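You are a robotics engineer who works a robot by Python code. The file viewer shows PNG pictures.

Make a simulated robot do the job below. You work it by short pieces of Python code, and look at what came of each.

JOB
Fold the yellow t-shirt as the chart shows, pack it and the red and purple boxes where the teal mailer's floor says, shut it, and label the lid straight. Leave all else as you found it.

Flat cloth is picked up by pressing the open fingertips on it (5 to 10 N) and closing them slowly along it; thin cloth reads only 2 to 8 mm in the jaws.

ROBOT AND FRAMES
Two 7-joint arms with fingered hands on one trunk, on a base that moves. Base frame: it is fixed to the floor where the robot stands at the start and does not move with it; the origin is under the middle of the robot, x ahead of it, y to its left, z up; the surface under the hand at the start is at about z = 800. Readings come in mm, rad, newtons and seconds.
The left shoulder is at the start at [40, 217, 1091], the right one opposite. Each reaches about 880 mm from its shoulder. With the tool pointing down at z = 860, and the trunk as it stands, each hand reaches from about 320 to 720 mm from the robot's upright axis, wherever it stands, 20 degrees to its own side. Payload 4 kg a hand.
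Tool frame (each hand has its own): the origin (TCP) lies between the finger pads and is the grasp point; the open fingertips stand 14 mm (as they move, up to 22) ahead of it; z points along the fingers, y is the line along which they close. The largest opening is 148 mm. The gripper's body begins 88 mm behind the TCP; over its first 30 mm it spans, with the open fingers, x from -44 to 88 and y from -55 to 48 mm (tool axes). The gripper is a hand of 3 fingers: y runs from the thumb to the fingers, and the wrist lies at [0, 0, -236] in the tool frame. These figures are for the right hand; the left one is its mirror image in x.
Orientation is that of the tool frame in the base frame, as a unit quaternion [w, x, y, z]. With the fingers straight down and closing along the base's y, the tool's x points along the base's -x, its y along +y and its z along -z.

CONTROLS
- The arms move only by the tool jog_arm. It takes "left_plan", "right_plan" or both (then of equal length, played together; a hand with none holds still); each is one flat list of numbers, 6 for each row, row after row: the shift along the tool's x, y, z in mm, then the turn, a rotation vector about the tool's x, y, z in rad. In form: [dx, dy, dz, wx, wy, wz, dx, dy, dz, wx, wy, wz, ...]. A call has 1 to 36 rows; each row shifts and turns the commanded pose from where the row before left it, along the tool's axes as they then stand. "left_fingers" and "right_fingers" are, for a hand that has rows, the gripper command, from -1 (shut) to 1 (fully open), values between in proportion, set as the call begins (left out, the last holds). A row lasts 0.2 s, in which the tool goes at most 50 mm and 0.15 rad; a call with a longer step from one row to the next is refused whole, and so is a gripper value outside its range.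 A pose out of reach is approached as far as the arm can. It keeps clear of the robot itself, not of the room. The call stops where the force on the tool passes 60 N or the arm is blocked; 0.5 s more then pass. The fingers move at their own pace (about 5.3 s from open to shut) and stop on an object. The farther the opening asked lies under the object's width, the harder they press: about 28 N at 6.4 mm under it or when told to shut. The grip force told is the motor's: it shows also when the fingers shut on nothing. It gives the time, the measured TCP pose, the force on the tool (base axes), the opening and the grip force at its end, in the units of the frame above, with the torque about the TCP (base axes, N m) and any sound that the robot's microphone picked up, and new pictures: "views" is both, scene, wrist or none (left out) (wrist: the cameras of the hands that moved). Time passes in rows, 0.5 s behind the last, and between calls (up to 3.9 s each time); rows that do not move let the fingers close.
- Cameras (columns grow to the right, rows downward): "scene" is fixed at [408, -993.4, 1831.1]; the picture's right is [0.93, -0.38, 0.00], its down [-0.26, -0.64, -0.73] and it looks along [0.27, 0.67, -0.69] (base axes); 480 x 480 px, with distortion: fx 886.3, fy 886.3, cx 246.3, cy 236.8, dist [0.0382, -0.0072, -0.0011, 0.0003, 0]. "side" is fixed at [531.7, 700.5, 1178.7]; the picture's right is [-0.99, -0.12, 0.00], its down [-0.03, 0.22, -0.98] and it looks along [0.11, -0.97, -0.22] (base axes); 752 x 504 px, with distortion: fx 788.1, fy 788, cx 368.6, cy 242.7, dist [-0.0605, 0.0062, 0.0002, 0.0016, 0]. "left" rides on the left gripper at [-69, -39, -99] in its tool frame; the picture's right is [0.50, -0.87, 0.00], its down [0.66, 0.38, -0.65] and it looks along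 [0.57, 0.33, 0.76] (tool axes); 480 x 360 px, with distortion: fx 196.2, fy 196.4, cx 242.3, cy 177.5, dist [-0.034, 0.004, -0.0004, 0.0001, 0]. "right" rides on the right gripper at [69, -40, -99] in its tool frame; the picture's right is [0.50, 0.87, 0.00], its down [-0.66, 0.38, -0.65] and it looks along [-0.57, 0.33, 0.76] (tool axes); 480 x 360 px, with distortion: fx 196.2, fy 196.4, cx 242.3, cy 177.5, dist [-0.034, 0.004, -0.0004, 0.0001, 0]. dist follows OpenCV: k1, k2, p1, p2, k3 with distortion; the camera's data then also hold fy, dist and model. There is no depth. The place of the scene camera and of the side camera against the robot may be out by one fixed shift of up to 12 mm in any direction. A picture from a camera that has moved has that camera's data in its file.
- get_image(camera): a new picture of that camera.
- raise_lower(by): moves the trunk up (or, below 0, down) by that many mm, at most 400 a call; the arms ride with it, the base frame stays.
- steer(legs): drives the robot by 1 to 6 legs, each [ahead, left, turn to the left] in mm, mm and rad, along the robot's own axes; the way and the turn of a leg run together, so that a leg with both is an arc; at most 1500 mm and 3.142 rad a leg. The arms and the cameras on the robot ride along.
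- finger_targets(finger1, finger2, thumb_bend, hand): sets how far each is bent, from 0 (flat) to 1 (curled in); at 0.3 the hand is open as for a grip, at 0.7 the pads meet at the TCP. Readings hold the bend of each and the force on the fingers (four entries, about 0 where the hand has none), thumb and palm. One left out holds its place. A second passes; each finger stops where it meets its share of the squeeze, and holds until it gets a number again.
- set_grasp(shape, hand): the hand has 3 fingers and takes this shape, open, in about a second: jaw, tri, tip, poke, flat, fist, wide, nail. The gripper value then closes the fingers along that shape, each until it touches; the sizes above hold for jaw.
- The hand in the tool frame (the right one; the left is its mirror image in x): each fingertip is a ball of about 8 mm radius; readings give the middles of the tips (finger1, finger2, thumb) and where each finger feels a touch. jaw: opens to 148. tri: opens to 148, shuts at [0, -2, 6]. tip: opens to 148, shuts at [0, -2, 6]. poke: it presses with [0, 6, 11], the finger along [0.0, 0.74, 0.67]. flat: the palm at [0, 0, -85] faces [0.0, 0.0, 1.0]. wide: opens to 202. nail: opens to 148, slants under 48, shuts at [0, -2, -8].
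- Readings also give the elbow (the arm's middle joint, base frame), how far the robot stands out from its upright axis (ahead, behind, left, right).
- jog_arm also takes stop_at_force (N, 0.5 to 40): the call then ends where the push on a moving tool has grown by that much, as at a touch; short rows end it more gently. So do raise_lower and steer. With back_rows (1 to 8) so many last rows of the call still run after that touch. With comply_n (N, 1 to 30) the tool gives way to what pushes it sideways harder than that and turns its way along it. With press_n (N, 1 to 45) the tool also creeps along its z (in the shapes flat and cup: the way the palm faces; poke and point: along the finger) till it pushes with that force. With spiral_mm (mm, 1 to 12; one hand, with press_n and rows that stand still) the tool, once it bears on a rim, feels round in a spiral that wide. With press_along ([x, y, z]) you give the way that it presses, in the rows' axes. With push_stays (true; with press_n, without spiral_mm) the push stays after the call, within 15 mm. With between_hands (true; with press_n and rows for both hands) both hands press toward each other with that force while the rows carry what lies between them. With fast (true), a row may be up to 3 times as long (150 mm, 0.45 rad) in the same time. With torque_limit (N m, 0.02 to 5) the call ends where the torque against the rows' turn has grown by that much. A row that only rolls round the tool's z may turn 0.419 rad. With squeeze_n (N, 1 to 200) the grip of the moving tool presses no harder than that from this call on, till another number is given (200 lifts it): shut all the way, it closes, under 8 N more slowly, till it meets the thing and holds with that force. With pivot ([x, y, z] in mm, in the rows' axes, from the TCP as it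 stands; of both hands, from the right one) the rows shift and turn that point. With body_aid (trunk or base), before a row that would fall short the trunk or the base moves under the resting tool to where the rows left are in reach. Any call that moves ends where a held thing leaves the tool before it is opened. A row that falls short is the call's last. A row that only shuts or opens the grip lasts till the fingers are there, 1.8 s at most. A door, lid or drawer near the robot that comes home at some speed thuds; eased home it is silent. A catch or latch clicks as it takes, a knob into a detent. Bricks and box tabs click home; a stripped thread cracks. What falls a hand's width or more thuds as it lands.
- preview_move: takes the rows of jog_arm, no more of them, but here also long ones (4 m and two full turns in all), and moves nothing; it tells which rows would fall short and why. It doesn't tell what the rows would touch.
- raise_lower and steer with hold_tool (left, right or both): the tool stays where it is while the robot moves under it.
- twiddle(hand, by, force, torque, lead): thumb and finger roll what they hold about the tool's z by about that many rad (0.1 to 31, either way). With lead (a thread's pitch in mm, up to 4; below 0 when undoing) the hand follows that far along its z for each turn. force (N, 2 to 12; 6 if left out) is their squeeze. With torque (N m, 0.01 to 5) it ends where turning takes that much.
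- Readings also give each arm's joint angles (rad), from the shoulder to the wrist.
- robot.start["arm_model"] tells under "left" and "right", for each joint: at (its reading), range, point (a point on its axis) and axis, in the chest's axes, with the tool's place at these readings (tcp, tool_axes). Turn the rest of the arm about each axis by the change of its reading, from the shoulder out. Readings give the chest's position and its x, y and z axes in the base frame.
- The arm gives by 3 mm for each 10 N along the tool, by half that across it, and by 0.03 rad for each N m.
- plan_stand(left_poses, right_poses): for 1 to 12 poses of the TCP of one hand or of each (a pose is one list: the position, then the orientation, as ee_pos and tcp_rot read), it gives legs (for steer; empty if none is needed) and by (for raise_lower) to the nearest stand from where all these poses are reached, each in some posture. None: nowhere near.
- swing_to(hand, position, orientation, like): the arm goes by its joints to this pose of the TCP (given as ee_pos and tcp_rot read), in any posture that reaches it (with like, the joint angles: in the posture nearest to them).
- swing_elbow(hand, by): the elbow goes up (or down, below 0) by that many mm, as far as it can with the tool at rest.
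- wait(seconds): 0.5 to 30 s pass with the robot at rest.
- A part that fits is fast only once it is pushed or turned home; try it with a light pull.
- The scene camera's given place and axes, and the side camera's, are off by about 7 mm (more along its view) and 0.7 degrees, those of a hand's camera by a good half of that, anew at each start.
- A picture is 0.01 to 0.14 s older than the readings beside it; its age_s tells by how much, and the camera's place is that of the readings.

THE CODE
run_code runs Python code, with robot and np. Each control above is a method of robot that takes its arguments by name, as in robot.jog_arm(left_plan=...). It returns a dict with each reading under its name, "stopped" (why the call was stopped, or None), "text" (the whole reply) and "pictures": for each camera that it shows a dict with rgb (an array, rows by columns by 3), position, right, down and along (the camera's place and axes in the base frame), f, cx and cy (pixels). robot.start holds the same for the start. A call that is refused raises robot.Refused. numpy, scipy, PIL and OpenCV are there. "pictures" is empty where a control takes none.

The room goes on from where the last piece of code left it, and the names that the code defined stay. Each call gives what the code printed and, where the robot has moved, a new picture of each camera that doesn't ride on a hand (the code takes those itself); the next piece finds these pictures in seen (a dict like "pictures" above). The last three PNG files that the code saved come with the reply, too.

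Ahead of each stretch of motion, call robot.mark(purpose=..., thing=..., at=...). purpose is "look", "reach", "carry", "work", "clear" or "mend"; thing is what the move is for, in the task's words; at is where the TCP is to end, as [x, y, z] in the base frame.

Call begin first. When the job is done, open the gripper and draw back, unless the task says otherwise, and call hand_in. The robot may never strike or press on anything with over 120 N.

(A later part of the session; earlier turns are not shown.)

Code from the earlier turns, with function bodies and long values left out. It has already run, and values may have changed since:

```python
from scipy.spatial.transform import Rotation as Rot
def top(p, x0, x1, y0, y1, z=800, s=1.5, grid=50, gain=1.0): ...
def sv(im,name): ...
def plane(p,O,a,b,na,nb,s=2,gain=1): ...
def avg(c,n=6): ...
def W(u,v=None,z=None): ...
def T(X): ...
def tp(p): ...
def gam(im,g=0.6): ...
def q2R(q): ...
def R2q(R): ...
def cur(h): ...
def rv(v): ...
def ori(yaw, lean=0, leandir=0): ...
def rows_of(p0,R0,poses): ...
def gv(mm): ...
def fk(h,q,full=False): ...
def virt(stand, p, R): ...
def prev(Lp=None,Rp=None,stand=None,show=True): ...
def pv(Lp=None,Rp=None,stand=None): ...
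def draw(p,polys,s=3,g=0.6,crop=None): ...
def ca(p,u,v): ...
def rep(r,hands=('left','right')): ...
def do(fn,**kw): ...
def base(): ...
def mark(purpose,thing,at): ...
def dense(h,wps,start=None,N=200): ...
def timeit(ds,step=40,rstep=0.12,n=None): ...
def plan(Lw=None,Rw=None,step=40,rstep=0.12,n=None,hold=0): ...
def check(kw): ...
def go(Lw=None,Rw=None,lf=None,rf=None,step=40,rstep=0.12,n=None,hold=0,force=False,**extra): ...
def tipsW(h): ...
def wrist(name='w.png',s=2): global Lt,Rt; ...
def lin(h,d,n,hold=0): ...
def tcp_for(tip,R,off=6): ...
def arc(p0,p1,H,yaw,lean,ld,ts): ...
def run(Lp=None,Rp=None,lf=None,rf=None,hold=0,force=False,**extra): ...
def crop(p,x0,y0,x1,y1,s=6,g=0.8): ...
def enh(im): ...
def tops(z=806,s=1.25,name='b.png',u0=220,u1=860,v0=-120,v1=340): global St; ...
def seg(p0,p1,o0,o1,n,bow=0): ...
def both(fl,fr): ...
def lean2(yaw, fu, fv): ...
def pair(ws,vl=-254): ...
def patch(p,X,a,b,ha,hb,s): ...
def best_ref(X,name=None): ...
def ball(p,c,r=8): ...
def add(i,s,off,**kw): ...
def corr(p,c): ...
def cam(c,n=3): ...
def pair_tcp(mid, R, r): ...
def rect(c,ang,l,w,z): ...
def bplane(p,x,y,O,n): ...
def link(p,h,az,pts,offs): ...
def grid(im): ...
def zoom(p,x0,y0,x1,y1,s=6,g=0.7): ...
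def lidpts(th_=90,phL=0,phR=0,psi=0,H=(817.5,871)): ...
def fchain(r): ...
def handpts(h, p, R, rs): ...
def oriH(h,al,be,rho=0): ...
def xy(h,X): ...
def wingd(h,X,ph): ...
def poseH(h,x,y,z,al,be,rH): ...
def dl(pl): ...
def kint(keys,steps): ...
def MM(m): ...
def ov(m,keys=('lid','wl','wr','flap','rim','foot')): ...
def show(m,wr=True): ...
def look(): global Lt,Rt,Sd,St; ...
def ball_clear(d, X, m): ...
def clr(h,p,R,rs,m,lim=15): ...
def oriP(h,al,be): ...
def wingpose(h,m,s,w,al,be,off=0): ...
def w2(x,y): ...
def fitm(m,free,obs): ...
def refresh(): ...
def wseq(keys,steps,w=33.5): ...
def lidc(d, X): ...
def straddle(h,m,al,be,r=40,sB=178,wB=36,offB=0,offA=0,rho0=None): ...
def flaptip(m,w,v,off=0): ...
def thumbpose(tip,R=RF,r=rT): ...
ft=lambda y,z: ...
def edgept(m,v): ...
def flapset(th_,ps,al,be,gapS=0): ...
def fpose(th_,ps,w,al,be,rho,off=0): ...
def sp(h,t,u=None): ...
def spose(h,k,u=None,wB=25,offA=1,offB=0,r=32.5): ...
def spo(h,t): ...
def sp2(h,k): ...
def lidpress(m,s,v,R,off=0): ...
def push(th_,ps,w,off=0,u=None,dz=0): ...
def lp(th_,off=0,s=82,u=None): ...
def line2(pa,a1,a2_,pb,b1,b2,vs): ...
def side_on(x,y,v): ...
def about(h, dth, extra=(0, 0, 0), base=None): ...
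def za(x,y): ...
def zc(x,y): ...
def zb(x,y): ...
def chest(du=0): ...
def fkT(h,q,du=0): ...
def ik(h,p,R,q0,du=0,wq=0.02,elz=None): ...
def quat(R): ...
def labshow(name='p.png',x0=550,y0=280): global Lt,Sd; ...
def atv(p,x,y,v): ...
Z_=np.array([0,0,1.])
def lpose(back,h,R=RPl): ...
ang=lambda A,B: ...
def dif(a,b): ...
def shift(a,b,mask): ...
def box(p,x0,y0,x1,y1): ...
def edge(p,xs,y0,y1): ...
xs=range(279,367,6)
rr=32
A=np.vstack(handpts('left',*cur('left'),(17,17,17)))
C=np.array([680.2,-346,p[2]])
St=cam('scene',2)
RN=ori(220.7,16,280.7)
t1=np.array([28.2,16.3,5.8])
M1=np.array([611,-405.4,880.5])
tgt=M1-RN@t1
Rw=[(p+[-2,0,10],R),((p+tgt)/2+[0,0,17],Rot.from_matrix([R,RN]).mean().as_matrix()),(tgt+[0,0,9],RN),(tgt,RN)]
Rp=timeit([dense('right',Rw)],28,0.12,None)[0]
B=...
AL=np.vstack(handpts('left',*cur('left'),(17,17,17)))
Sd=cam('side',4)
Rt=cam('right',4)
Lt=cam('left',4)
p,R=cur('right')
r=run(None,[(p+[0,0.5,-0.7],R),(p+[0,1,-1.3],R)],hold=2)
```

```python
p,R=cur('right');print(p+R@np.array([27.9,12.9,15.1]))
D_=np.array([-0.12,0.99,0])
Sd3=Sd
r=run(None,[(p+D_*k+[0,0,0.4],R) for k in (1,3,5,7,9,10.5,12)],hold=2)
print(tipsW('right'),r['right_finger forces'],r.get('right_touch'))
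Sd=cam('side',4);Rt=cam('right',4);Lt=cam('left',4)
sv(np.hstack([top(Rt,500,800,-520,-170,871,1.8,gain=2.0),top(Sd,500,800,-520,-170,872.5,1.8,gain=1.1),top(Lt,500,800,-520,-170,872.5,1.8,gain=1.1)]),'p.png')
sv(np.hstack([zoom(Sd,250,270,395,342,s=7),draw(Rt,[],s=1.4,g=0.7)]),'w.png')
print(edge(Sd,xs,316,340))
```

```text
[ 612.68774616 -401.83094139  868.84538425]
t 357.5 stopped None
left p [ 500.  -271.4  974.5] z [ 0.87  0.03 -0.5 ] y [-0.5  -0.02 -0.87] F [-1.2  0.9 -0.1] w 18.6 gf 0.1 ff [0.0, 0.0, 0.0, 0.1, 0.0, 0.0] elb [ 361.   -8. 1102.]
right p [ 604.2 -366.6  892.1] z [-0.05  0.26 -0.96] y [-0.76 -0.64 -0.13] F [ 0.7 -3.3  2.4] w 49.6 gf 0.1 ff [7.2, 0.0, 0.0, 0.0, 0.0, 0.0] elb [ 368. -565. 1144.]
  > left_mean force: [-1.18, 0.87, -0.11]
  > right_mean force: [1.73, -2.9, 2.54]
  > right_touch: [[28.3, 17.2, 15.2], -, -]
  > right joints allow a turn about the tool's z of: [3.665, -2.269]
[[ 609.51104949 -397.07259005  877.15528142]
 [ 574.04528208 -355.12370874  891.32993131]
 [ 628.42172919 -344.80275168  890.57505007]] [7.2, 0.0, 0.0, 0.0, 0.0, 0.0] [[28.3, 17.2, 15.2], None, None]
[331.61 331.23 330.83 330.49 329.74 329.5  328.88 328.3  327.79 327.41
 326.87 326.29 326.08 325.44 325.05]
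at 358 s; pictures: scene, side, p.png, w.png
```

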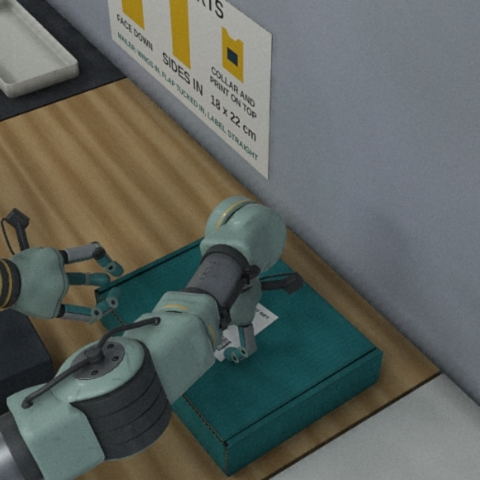

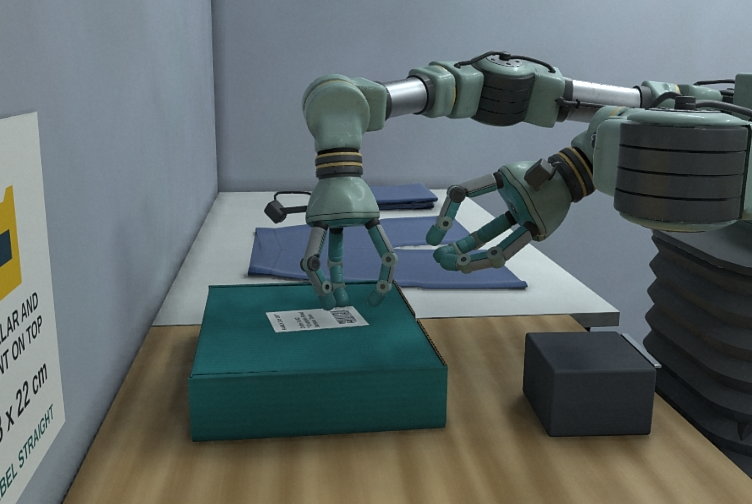

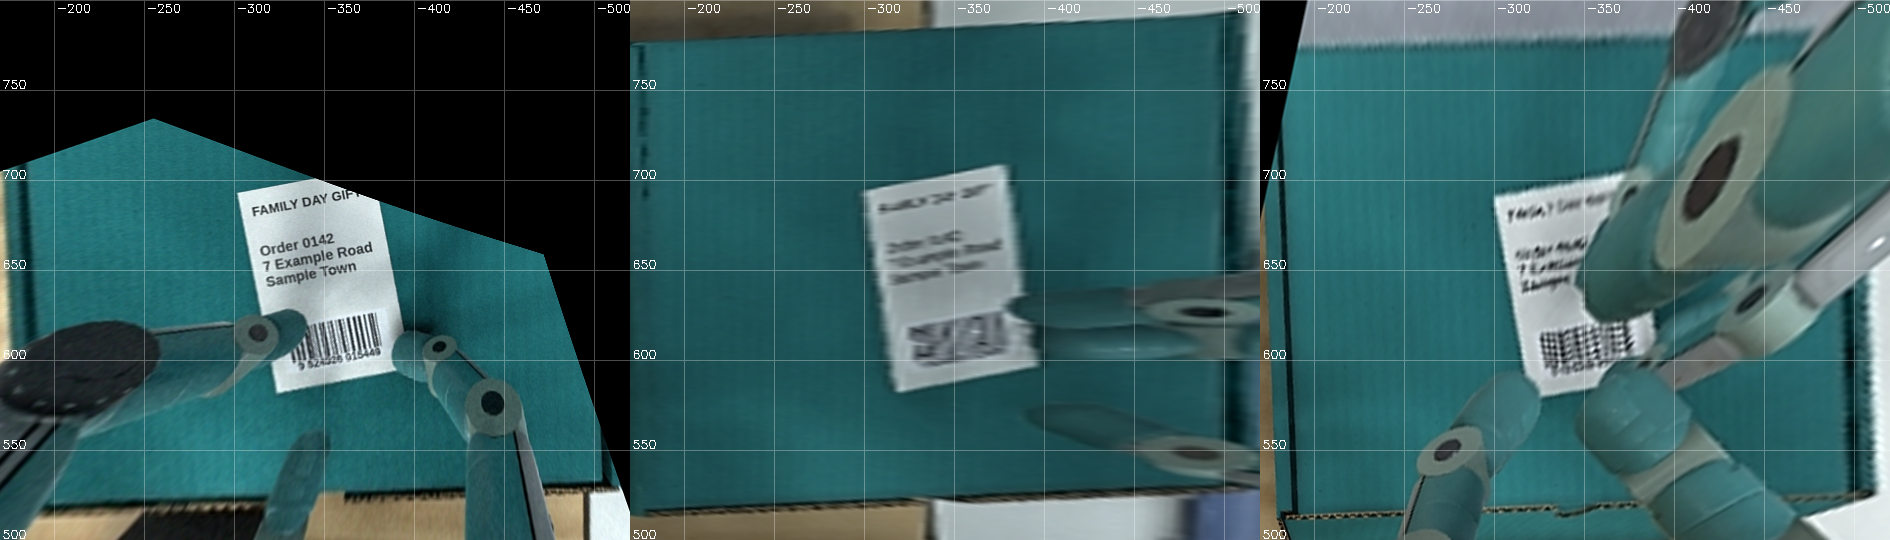

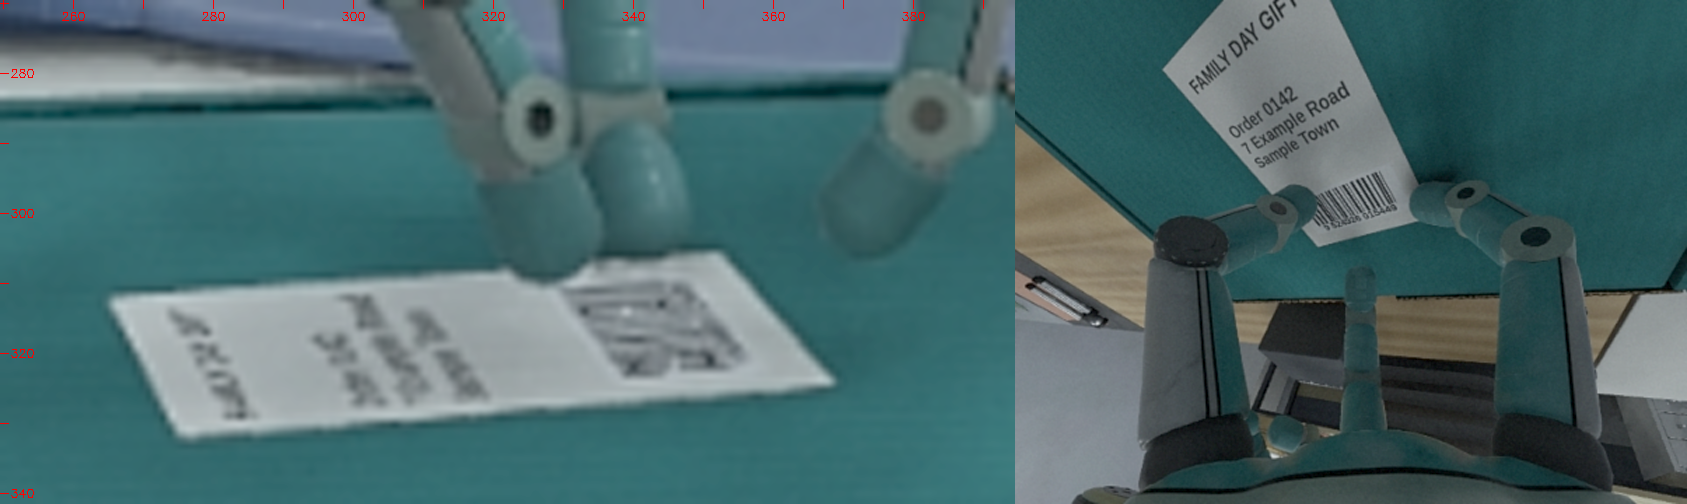

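```python
print('lid front',shift(Sd3,Sd,box(Sd,385,275,452,372)),'lid back',shift(Sd3,Sd,box(Sd,185,280,240,380)),'label far',shift(Sd3,Sd,box(Sd,262,305,300,336)),'tab',shift(Sd3,Sd,box(Sd,335,315,375,330)))
p,R=cur('right')
Sd3=Sd
r=run(None,[(p+D_*(0.3*k)+[0.1*k,0,k],R) for k in (0.6,1.2,2,3,4,5)],hold=2)
print(tipsW('right'),r['right_finger forces'],r.get('right_touch'))
Sd=cam('side',4);Rt=cam('right',4);Lt=cam('left',4)
sv(np.vstack([zoom(Sd3,255,285,385,340,s=10),zoom(Sd,255,285,385,340,s=10)]),'w.png')
print(edge(Sd,xs,310,340))
```

```text
lid front [0.069 0.089] lid back [-0.023  0.242] label far [-0.106  0.165] tab [0.046 0.297]
t 359.4 stopped None
left p [ 500.3 -271.   974.3] z [ 0.87  0.03 -0.5 ] y [-0.5  -0.02 -0.87] F [-1.1  1.  -0.2] w 18.6 gf 0.1 ff [0.1, 0.0, 0.1, 0.0, 0.0, 0.0] elb [ 361.   -8. 1102.]
right p [ 604.6 -363.2  895.4] z [-0.05  0.27 -0.96] y [-0.76 -0.63 -0.14] F [ 1.1 -1.5 -2.7] w 48.3 gf 0.1 ff [2.8, 0.0, 0.1, 0.1, 0.1, 0.0] elb [ 367. -563. 1145.]
  > left_mean force: [-1.22, 0.83, -0.07]
  > right_mean force: [1.33, -0.96, -2.54]
  > right_touch: [[29.9, 12.9, 13.9], -, -]
  > right joints allow a turn about the tool's z of: [3.665, -2.269]
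[[ 610.24284564 -391.3260965   880.99925841]
 [ 574.45713861 -351.7333033   894.73439216]
 [ 628.83198275 -341.40536661  893.95976411]] [2.8, 0.0, 0.1, 0.1, 0.1, 0.0] [[29.9, 12.9, 13.9], None, None]
[332.82 332.47 332.07 331.5  331.28 330.76 330.38 329.71 329.5  328.88
 328.31 327.68 327.25 326.82 326.29]
at 359 s; pictures: scene, side, w.png
```

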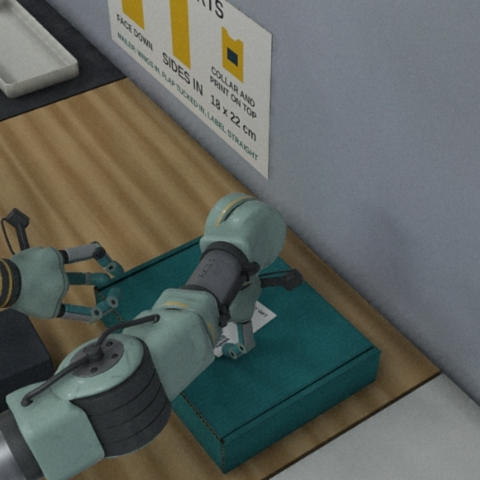

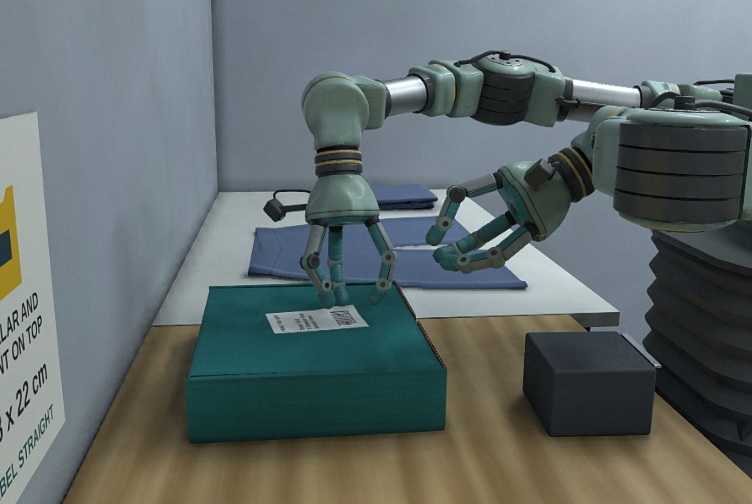

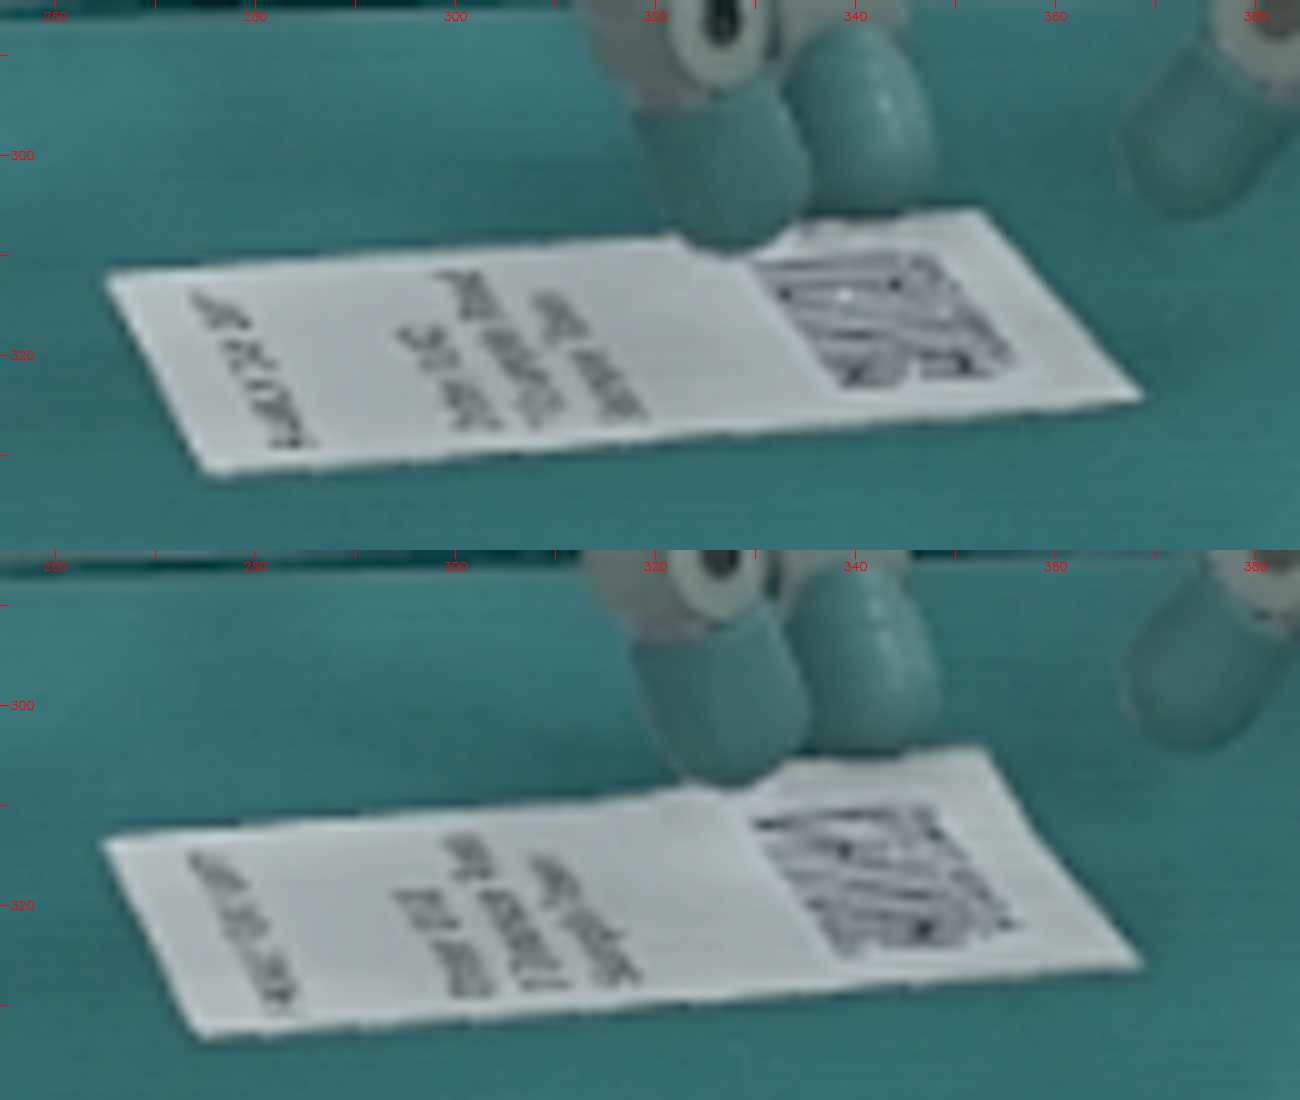

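```python
St=cam('scene',4)
sv(np.hstack([zoom(Rt,130,20,340,200,s=5,g=0.6),zoom(Lt,215,85,305,185,s=9)]),'p.png')
sv(np.hstack([zoom(Sd,290,285,390,340,s=12),zoom(St,195,300,285,366,s=10)]),'w.png')
r=do('wait',seconds=0.5)
Sd5=cam('side',4)
sv(zoom(Sd5,290,285,390,340,s=12),'x.png')
```

```text
t 359.9 stopped None
left p [ 500.3 -271.   974.3] z [ 0.87  0.03 -0.5 ] y [-0.5  -0.02 -0.87] F [-1.   0.8 -0.1] w 18.6 gf 0.2 ff [0.1, 0.0, 0.0, 0.0, 0.1, 0.0] elb [ 361.   -8. 1102.]
right p [ 604.5 -363.4  895.4] z [-0.05  0.27 -0.96] y [-0.76 -0.63 -0.14] F [ 0.8 -1.3 -2.3] w 49.1 gf 0.2 ff [2.4, 0.0, 0.0, 0.0, 0.0, 0.0] elb [ 367. -563. 1145.]
  > left_mean force: [-1.21, 0.87, -0.11]
  > right_mean force: [1.14, -0.93, -2.51]
  > right_touch: [[29.1, 12.5, 14.1], -, -]
at 360 s; pictures: scene, side, p.png, x.png
```

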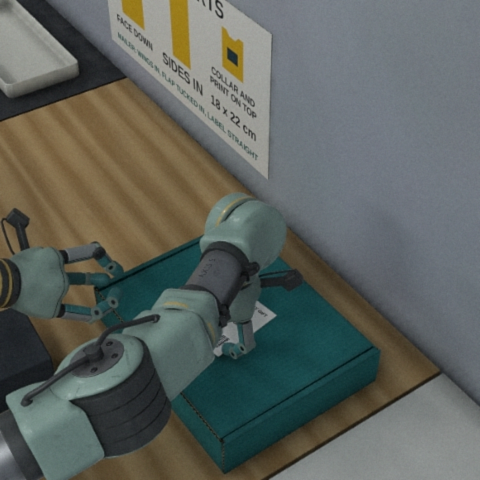

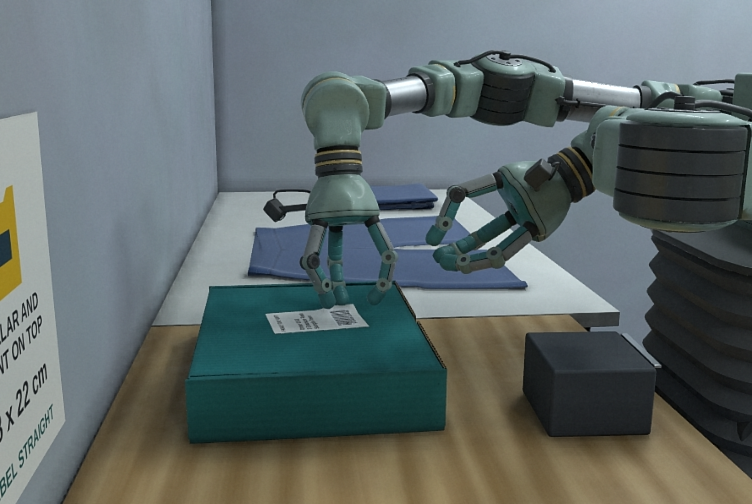

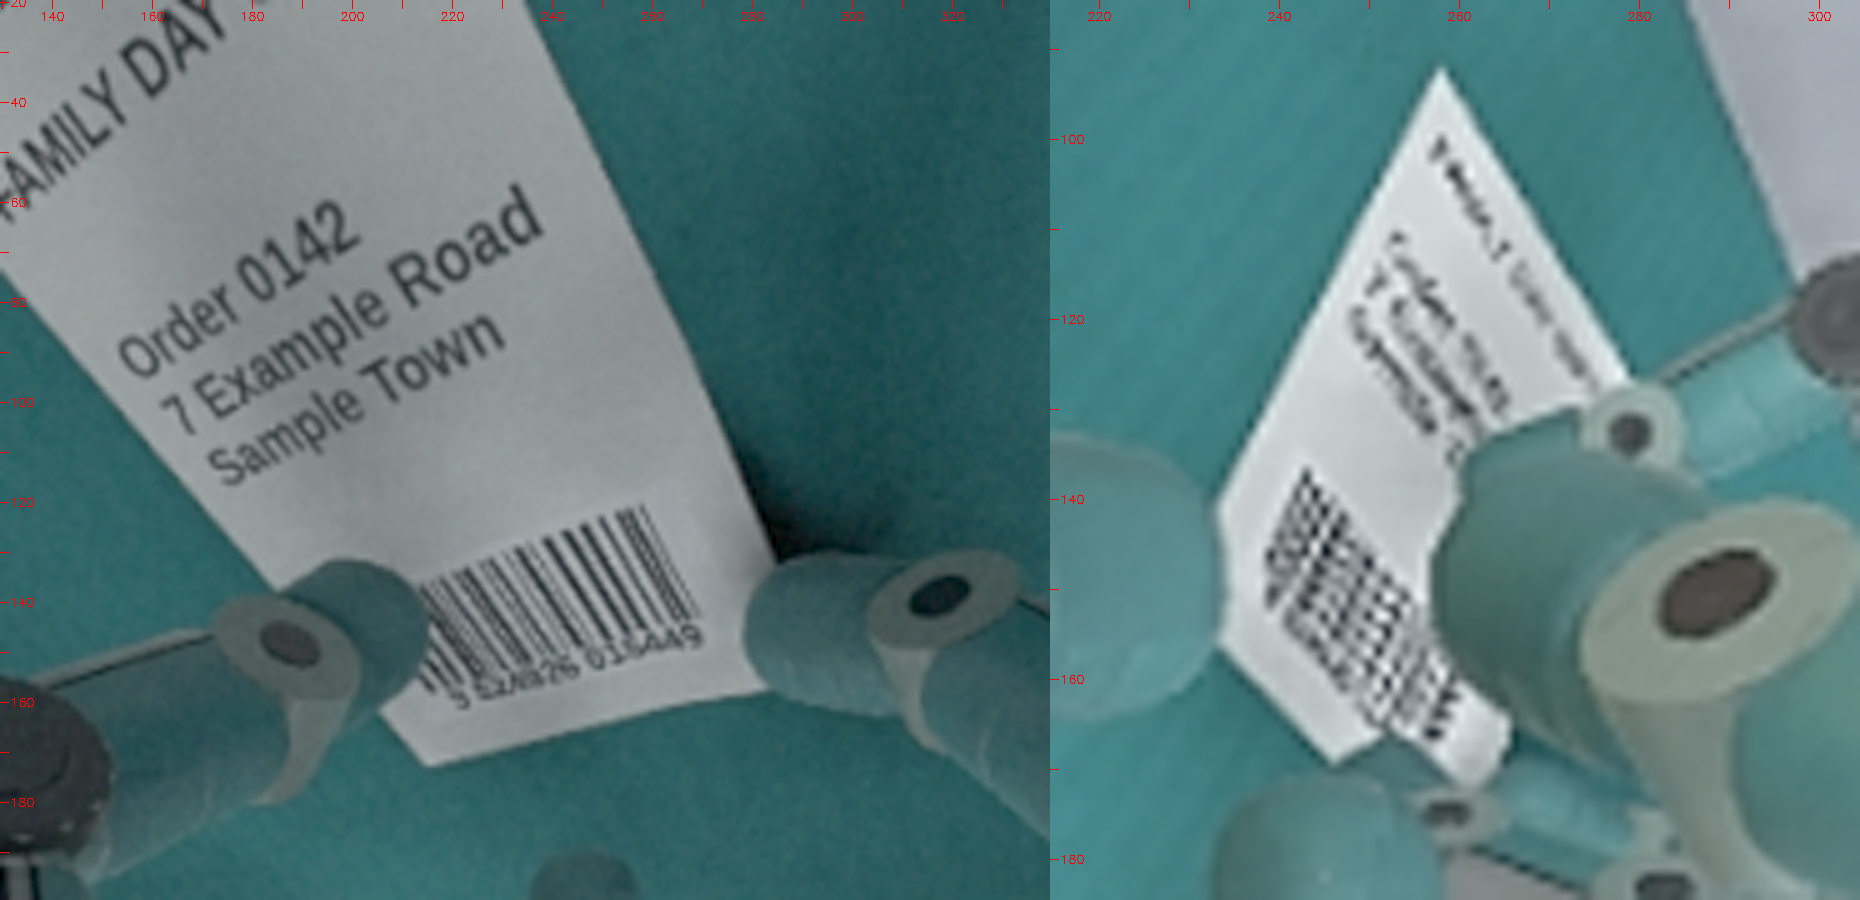

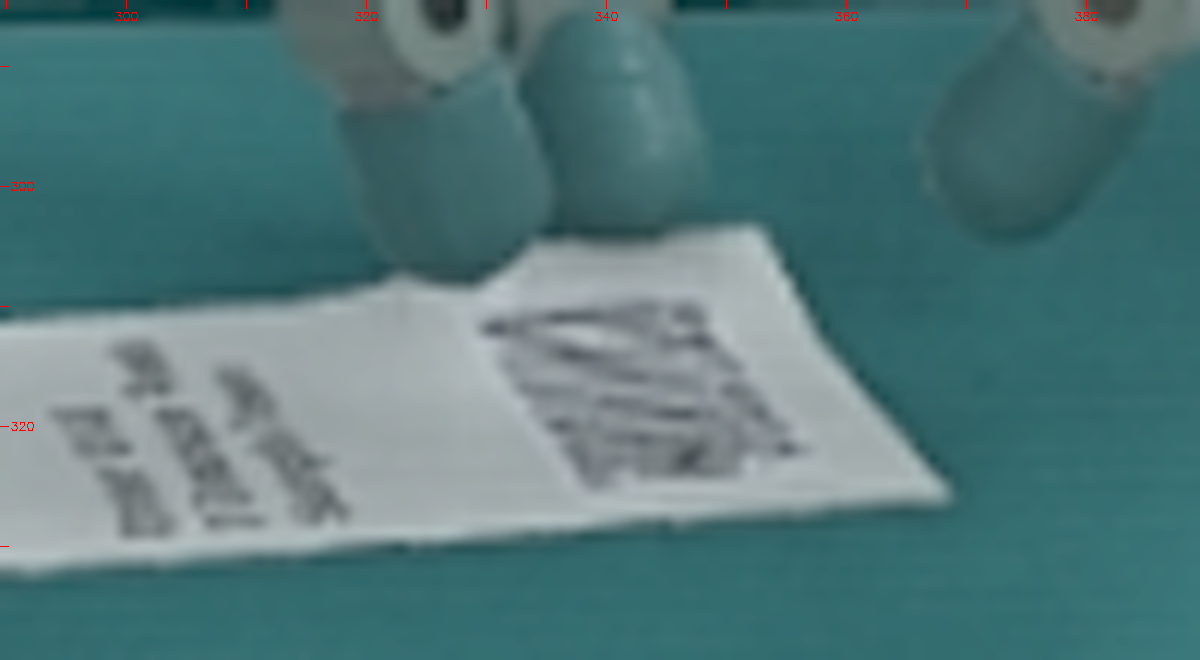

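```python
p,R=cur('right')
Sd3=Sd5
r=run(None,[(p+D_*(0.3*k)+[0,0,k],R) for k in (0.6,1.2,1.8,2.4,3)],hold=3)
print(tipsW('right'),r['right_finger forces'],r.get('right_touch'))
Sd=cam('side',4);Rt=cam('right',4);Lt=cam('left',4)
sv(np.vstack([zoom(Sd3,255,275,455,340,s=8),zoom(Sd,255,275,455,340,s=8)]),'w.png')
sv(np.hstack([zoom(Rt,130,20,340,200,s=5,g=0.6),zoom(Lt,215,85,305,185,s=9)]),'p.png')
print(edge(Sd,xs,310,340))
```

```text
t 361.8 stopped None
left p [ 500.3 -270.9  974.3] z [ 0.87  0.03 -0.5 ] y [-0.5  -0.02 -0.87] F [-1.   1.1  0. ] w 18.6 gf 0.1 ff [0.0, 0.0, 0.0, 0.0, 0.0, 0.0] elb [ 361.   -8. 1102.]
right p [ 604.4 -362.4  898.3] z [-0.05  0.27 -0.96] y [-0.76 -0.63 -0.14] F [ 0.7 -0.8 -2.7] w 48.5 gf 0.1 ff [2.5, 0.0, 0.0, 0.0, 0.0, 0.1] elb [ 367. -562. 1147.]
  > left_mean force: [-1.22, 0.85, -0.1]
  > right_mean force: [0.73, -0.9, -2.71]
  > right_touch: [[29.3, 13.3, 13.5], -, -]
  > right joints allow a turn about the tool's z of: [3.665, -2.269]
[[ 609.95383492 -390.66860598  884.42508229]
 [ 574.22875909 -350.8731866   897.69736743]
 [ 628.60008442 -340.53323074  896.84045701]] [2.5, 0.0, 0.0, 0.0, 0.0, 0.1] [[29.3, 13.3, 13.5], None, None]
[332.86 332.51 332.05 331.52 331.28 330.73 330.39 329.69 329.48 328.88
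 328.32 327.65 327.22 326.66 326.22]
at 362 s; pictures: scene, side, w.png, p.png
```

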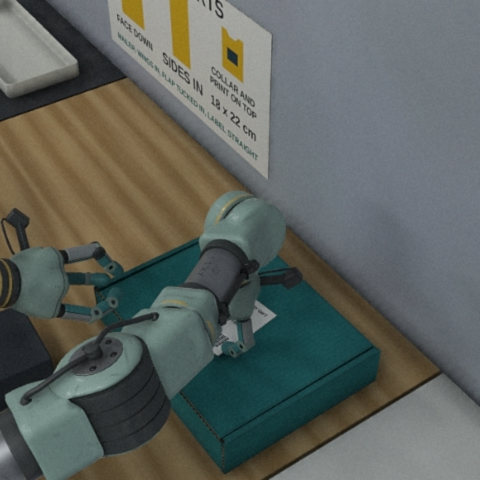

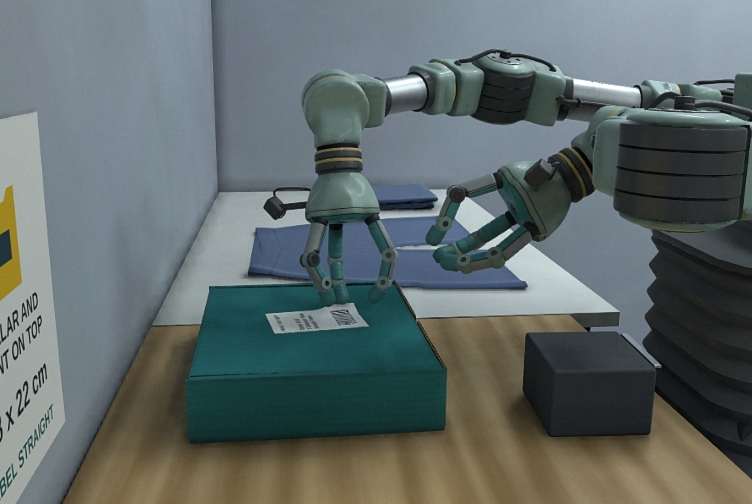

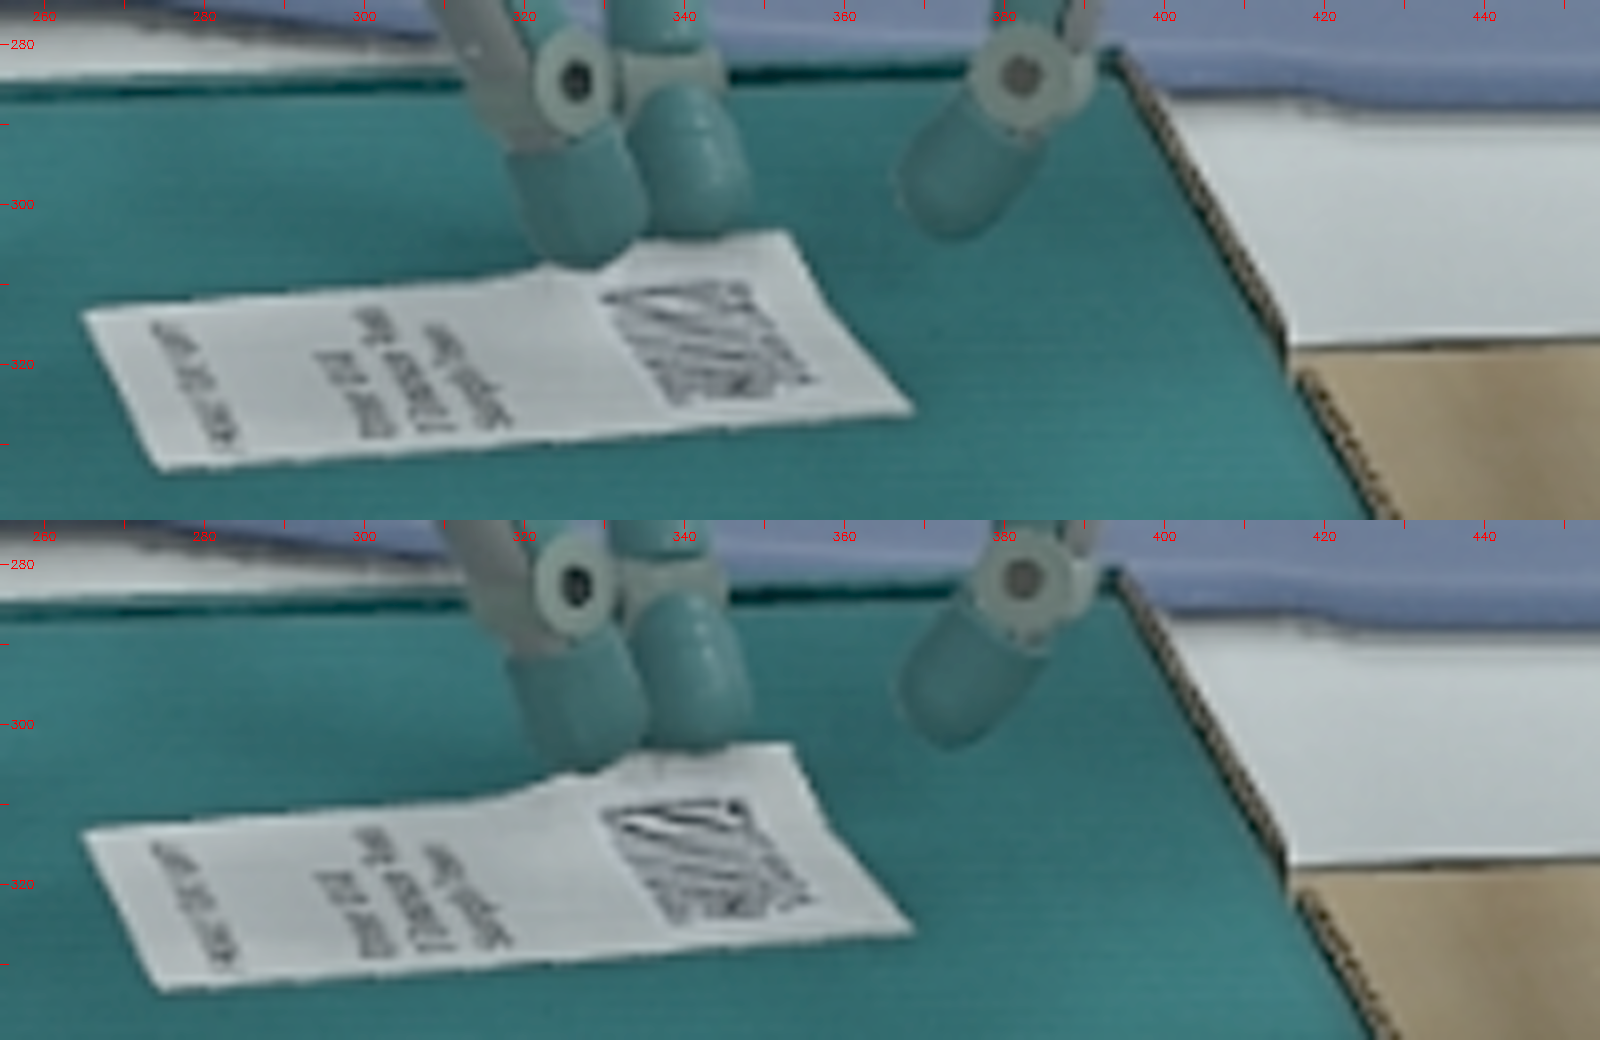

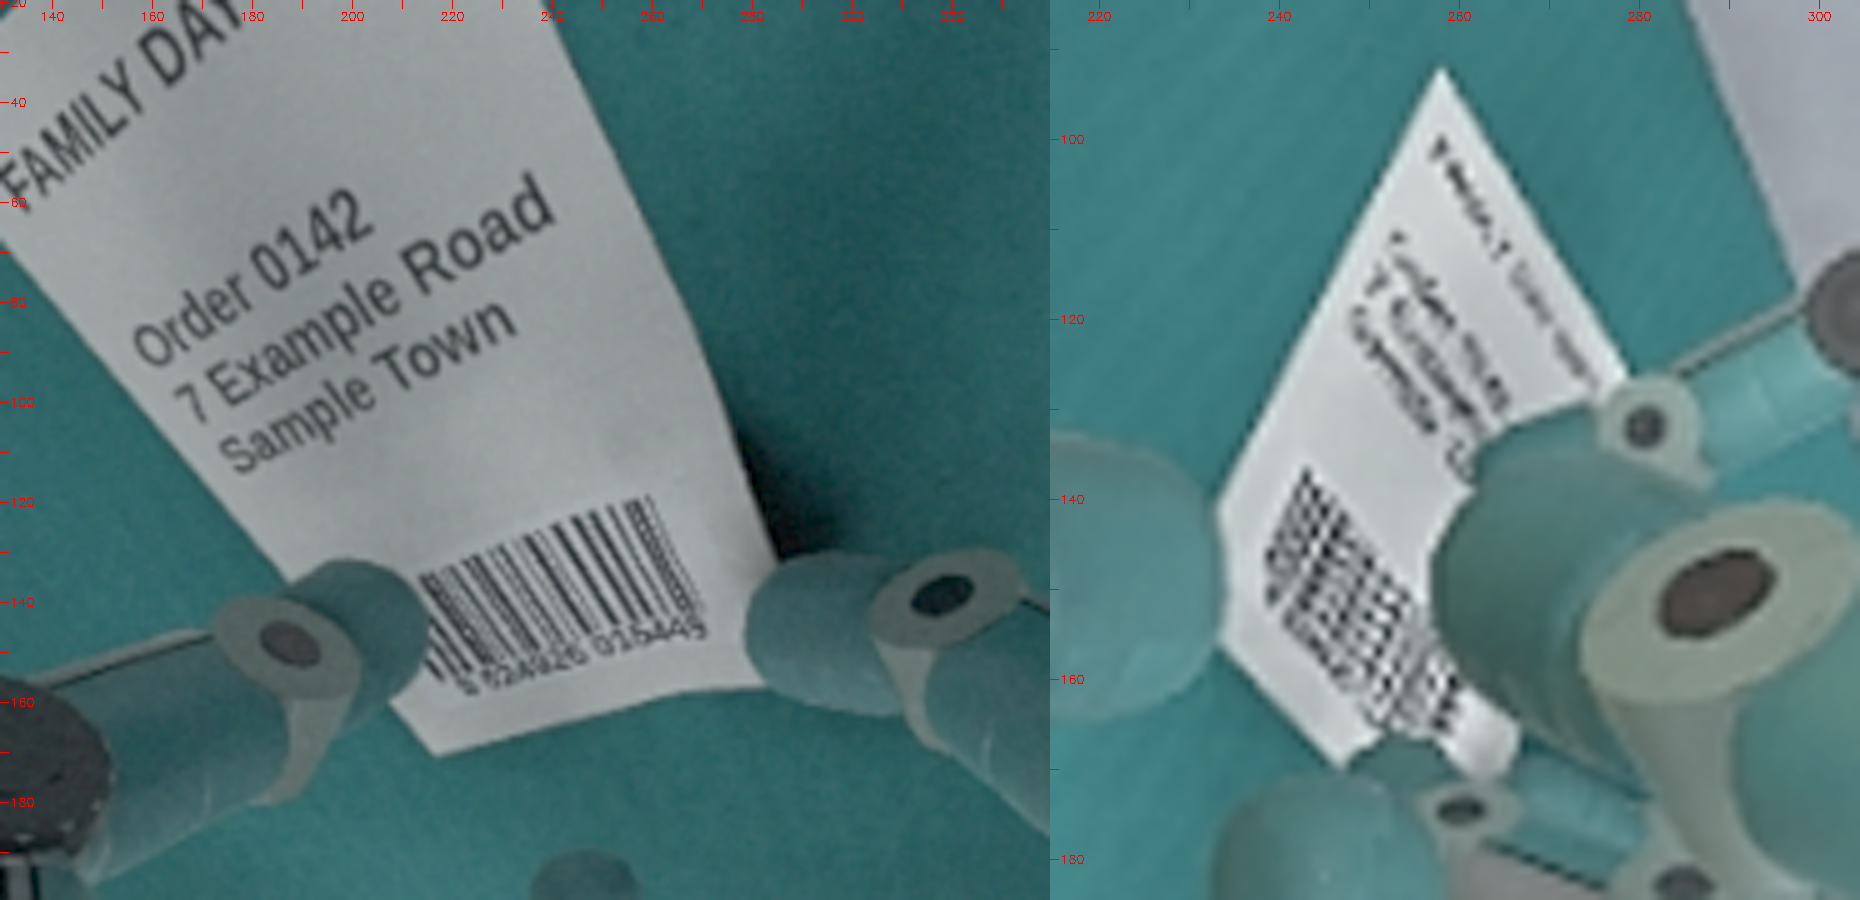

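```python
p,R=cur('right');D_=np.array([-0.186,0.983,0])
Sd3=Sd
arc=lambda a,b:D_*25.5*(np.cos(np.radians(a))-np.cos(np.radians(b)))+Z_*25.5*(np.sin(np.radians(b))-np.sin(np.radians(a)))
r=run(None,[(p+arc(13,t)+D_*0.7*(t-13)/22,R) for t in (15,18,21,24,27,30,33,35)],hold=3)
print(tipsW('right'),r['right_finger forces'],r.get('right_touch'))
Sd=cam('side',4);Rt=cam('right',4);Lt=cam('left',4)
sv(np.vstack([zoom(Sd3,255,275,455,340,s=8),zoom(Sd,255,275,455,340,s=8)]),'w.png')
sv(np.hstack([zoom(Rt,130,20,340,200,s=5,g=0.6),zoom(Lt,215,85,305,185,s=9)]),'p.png')
print(edge(Sd,xs,310,340))
```

```text
t 364.1 stopped None
left p [ 500.3 -270.8  974.2] z [ 0.87  0.03 -0.5 ] y [-0.5  -0.02 -0.87] F [-0.9  1.1 -0.1] w 18.6 gf 0.1 ff [0.1, 0.0, 0.0, 0.1, 0.1, 0.0] elb [ 361.   -8. 1102.]
right p [ 603.8 -357.3  907.4] z [-0.05  0.27 -0.96] y [-0.76 -0.63 -0.14] F [ 0.5 -0.2 -3.6] w 48.8 gf 0.1 ff [3.1, 0.1, 0.1, 0.0, 0.0, 0.1] elb [ 366. -557. 1151.]
  > left_mean force: [-1.14, 0.94, -0.12]
  > right_mean force: [0.55, -0.5, -3.38]
  > right_touch: [[28.5, 12.4, 14.5], -, -]
  > right joints allow a turn about the tool's z of: [3.665, -2.269]
[[ 609.38677488 -385.64083879  893.52508229]
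 [ 573.66169905 -345.84541941  906.79736743]
 [ 628.03302437 -335.50546355  905.94045701]] [3.1, 0.1, 0.1, 0.0, 0.0, 0.1] [[28.5, 12.4, 14.5], None, None]
[333.01 332.83 332.07 331.85 331.27 330.98 330.55 329.94 329.67 329.06
 328.6  327.7  327.25 326.7  326.28]
at 364 s; pictures: scene, side, w.png, p.png
```

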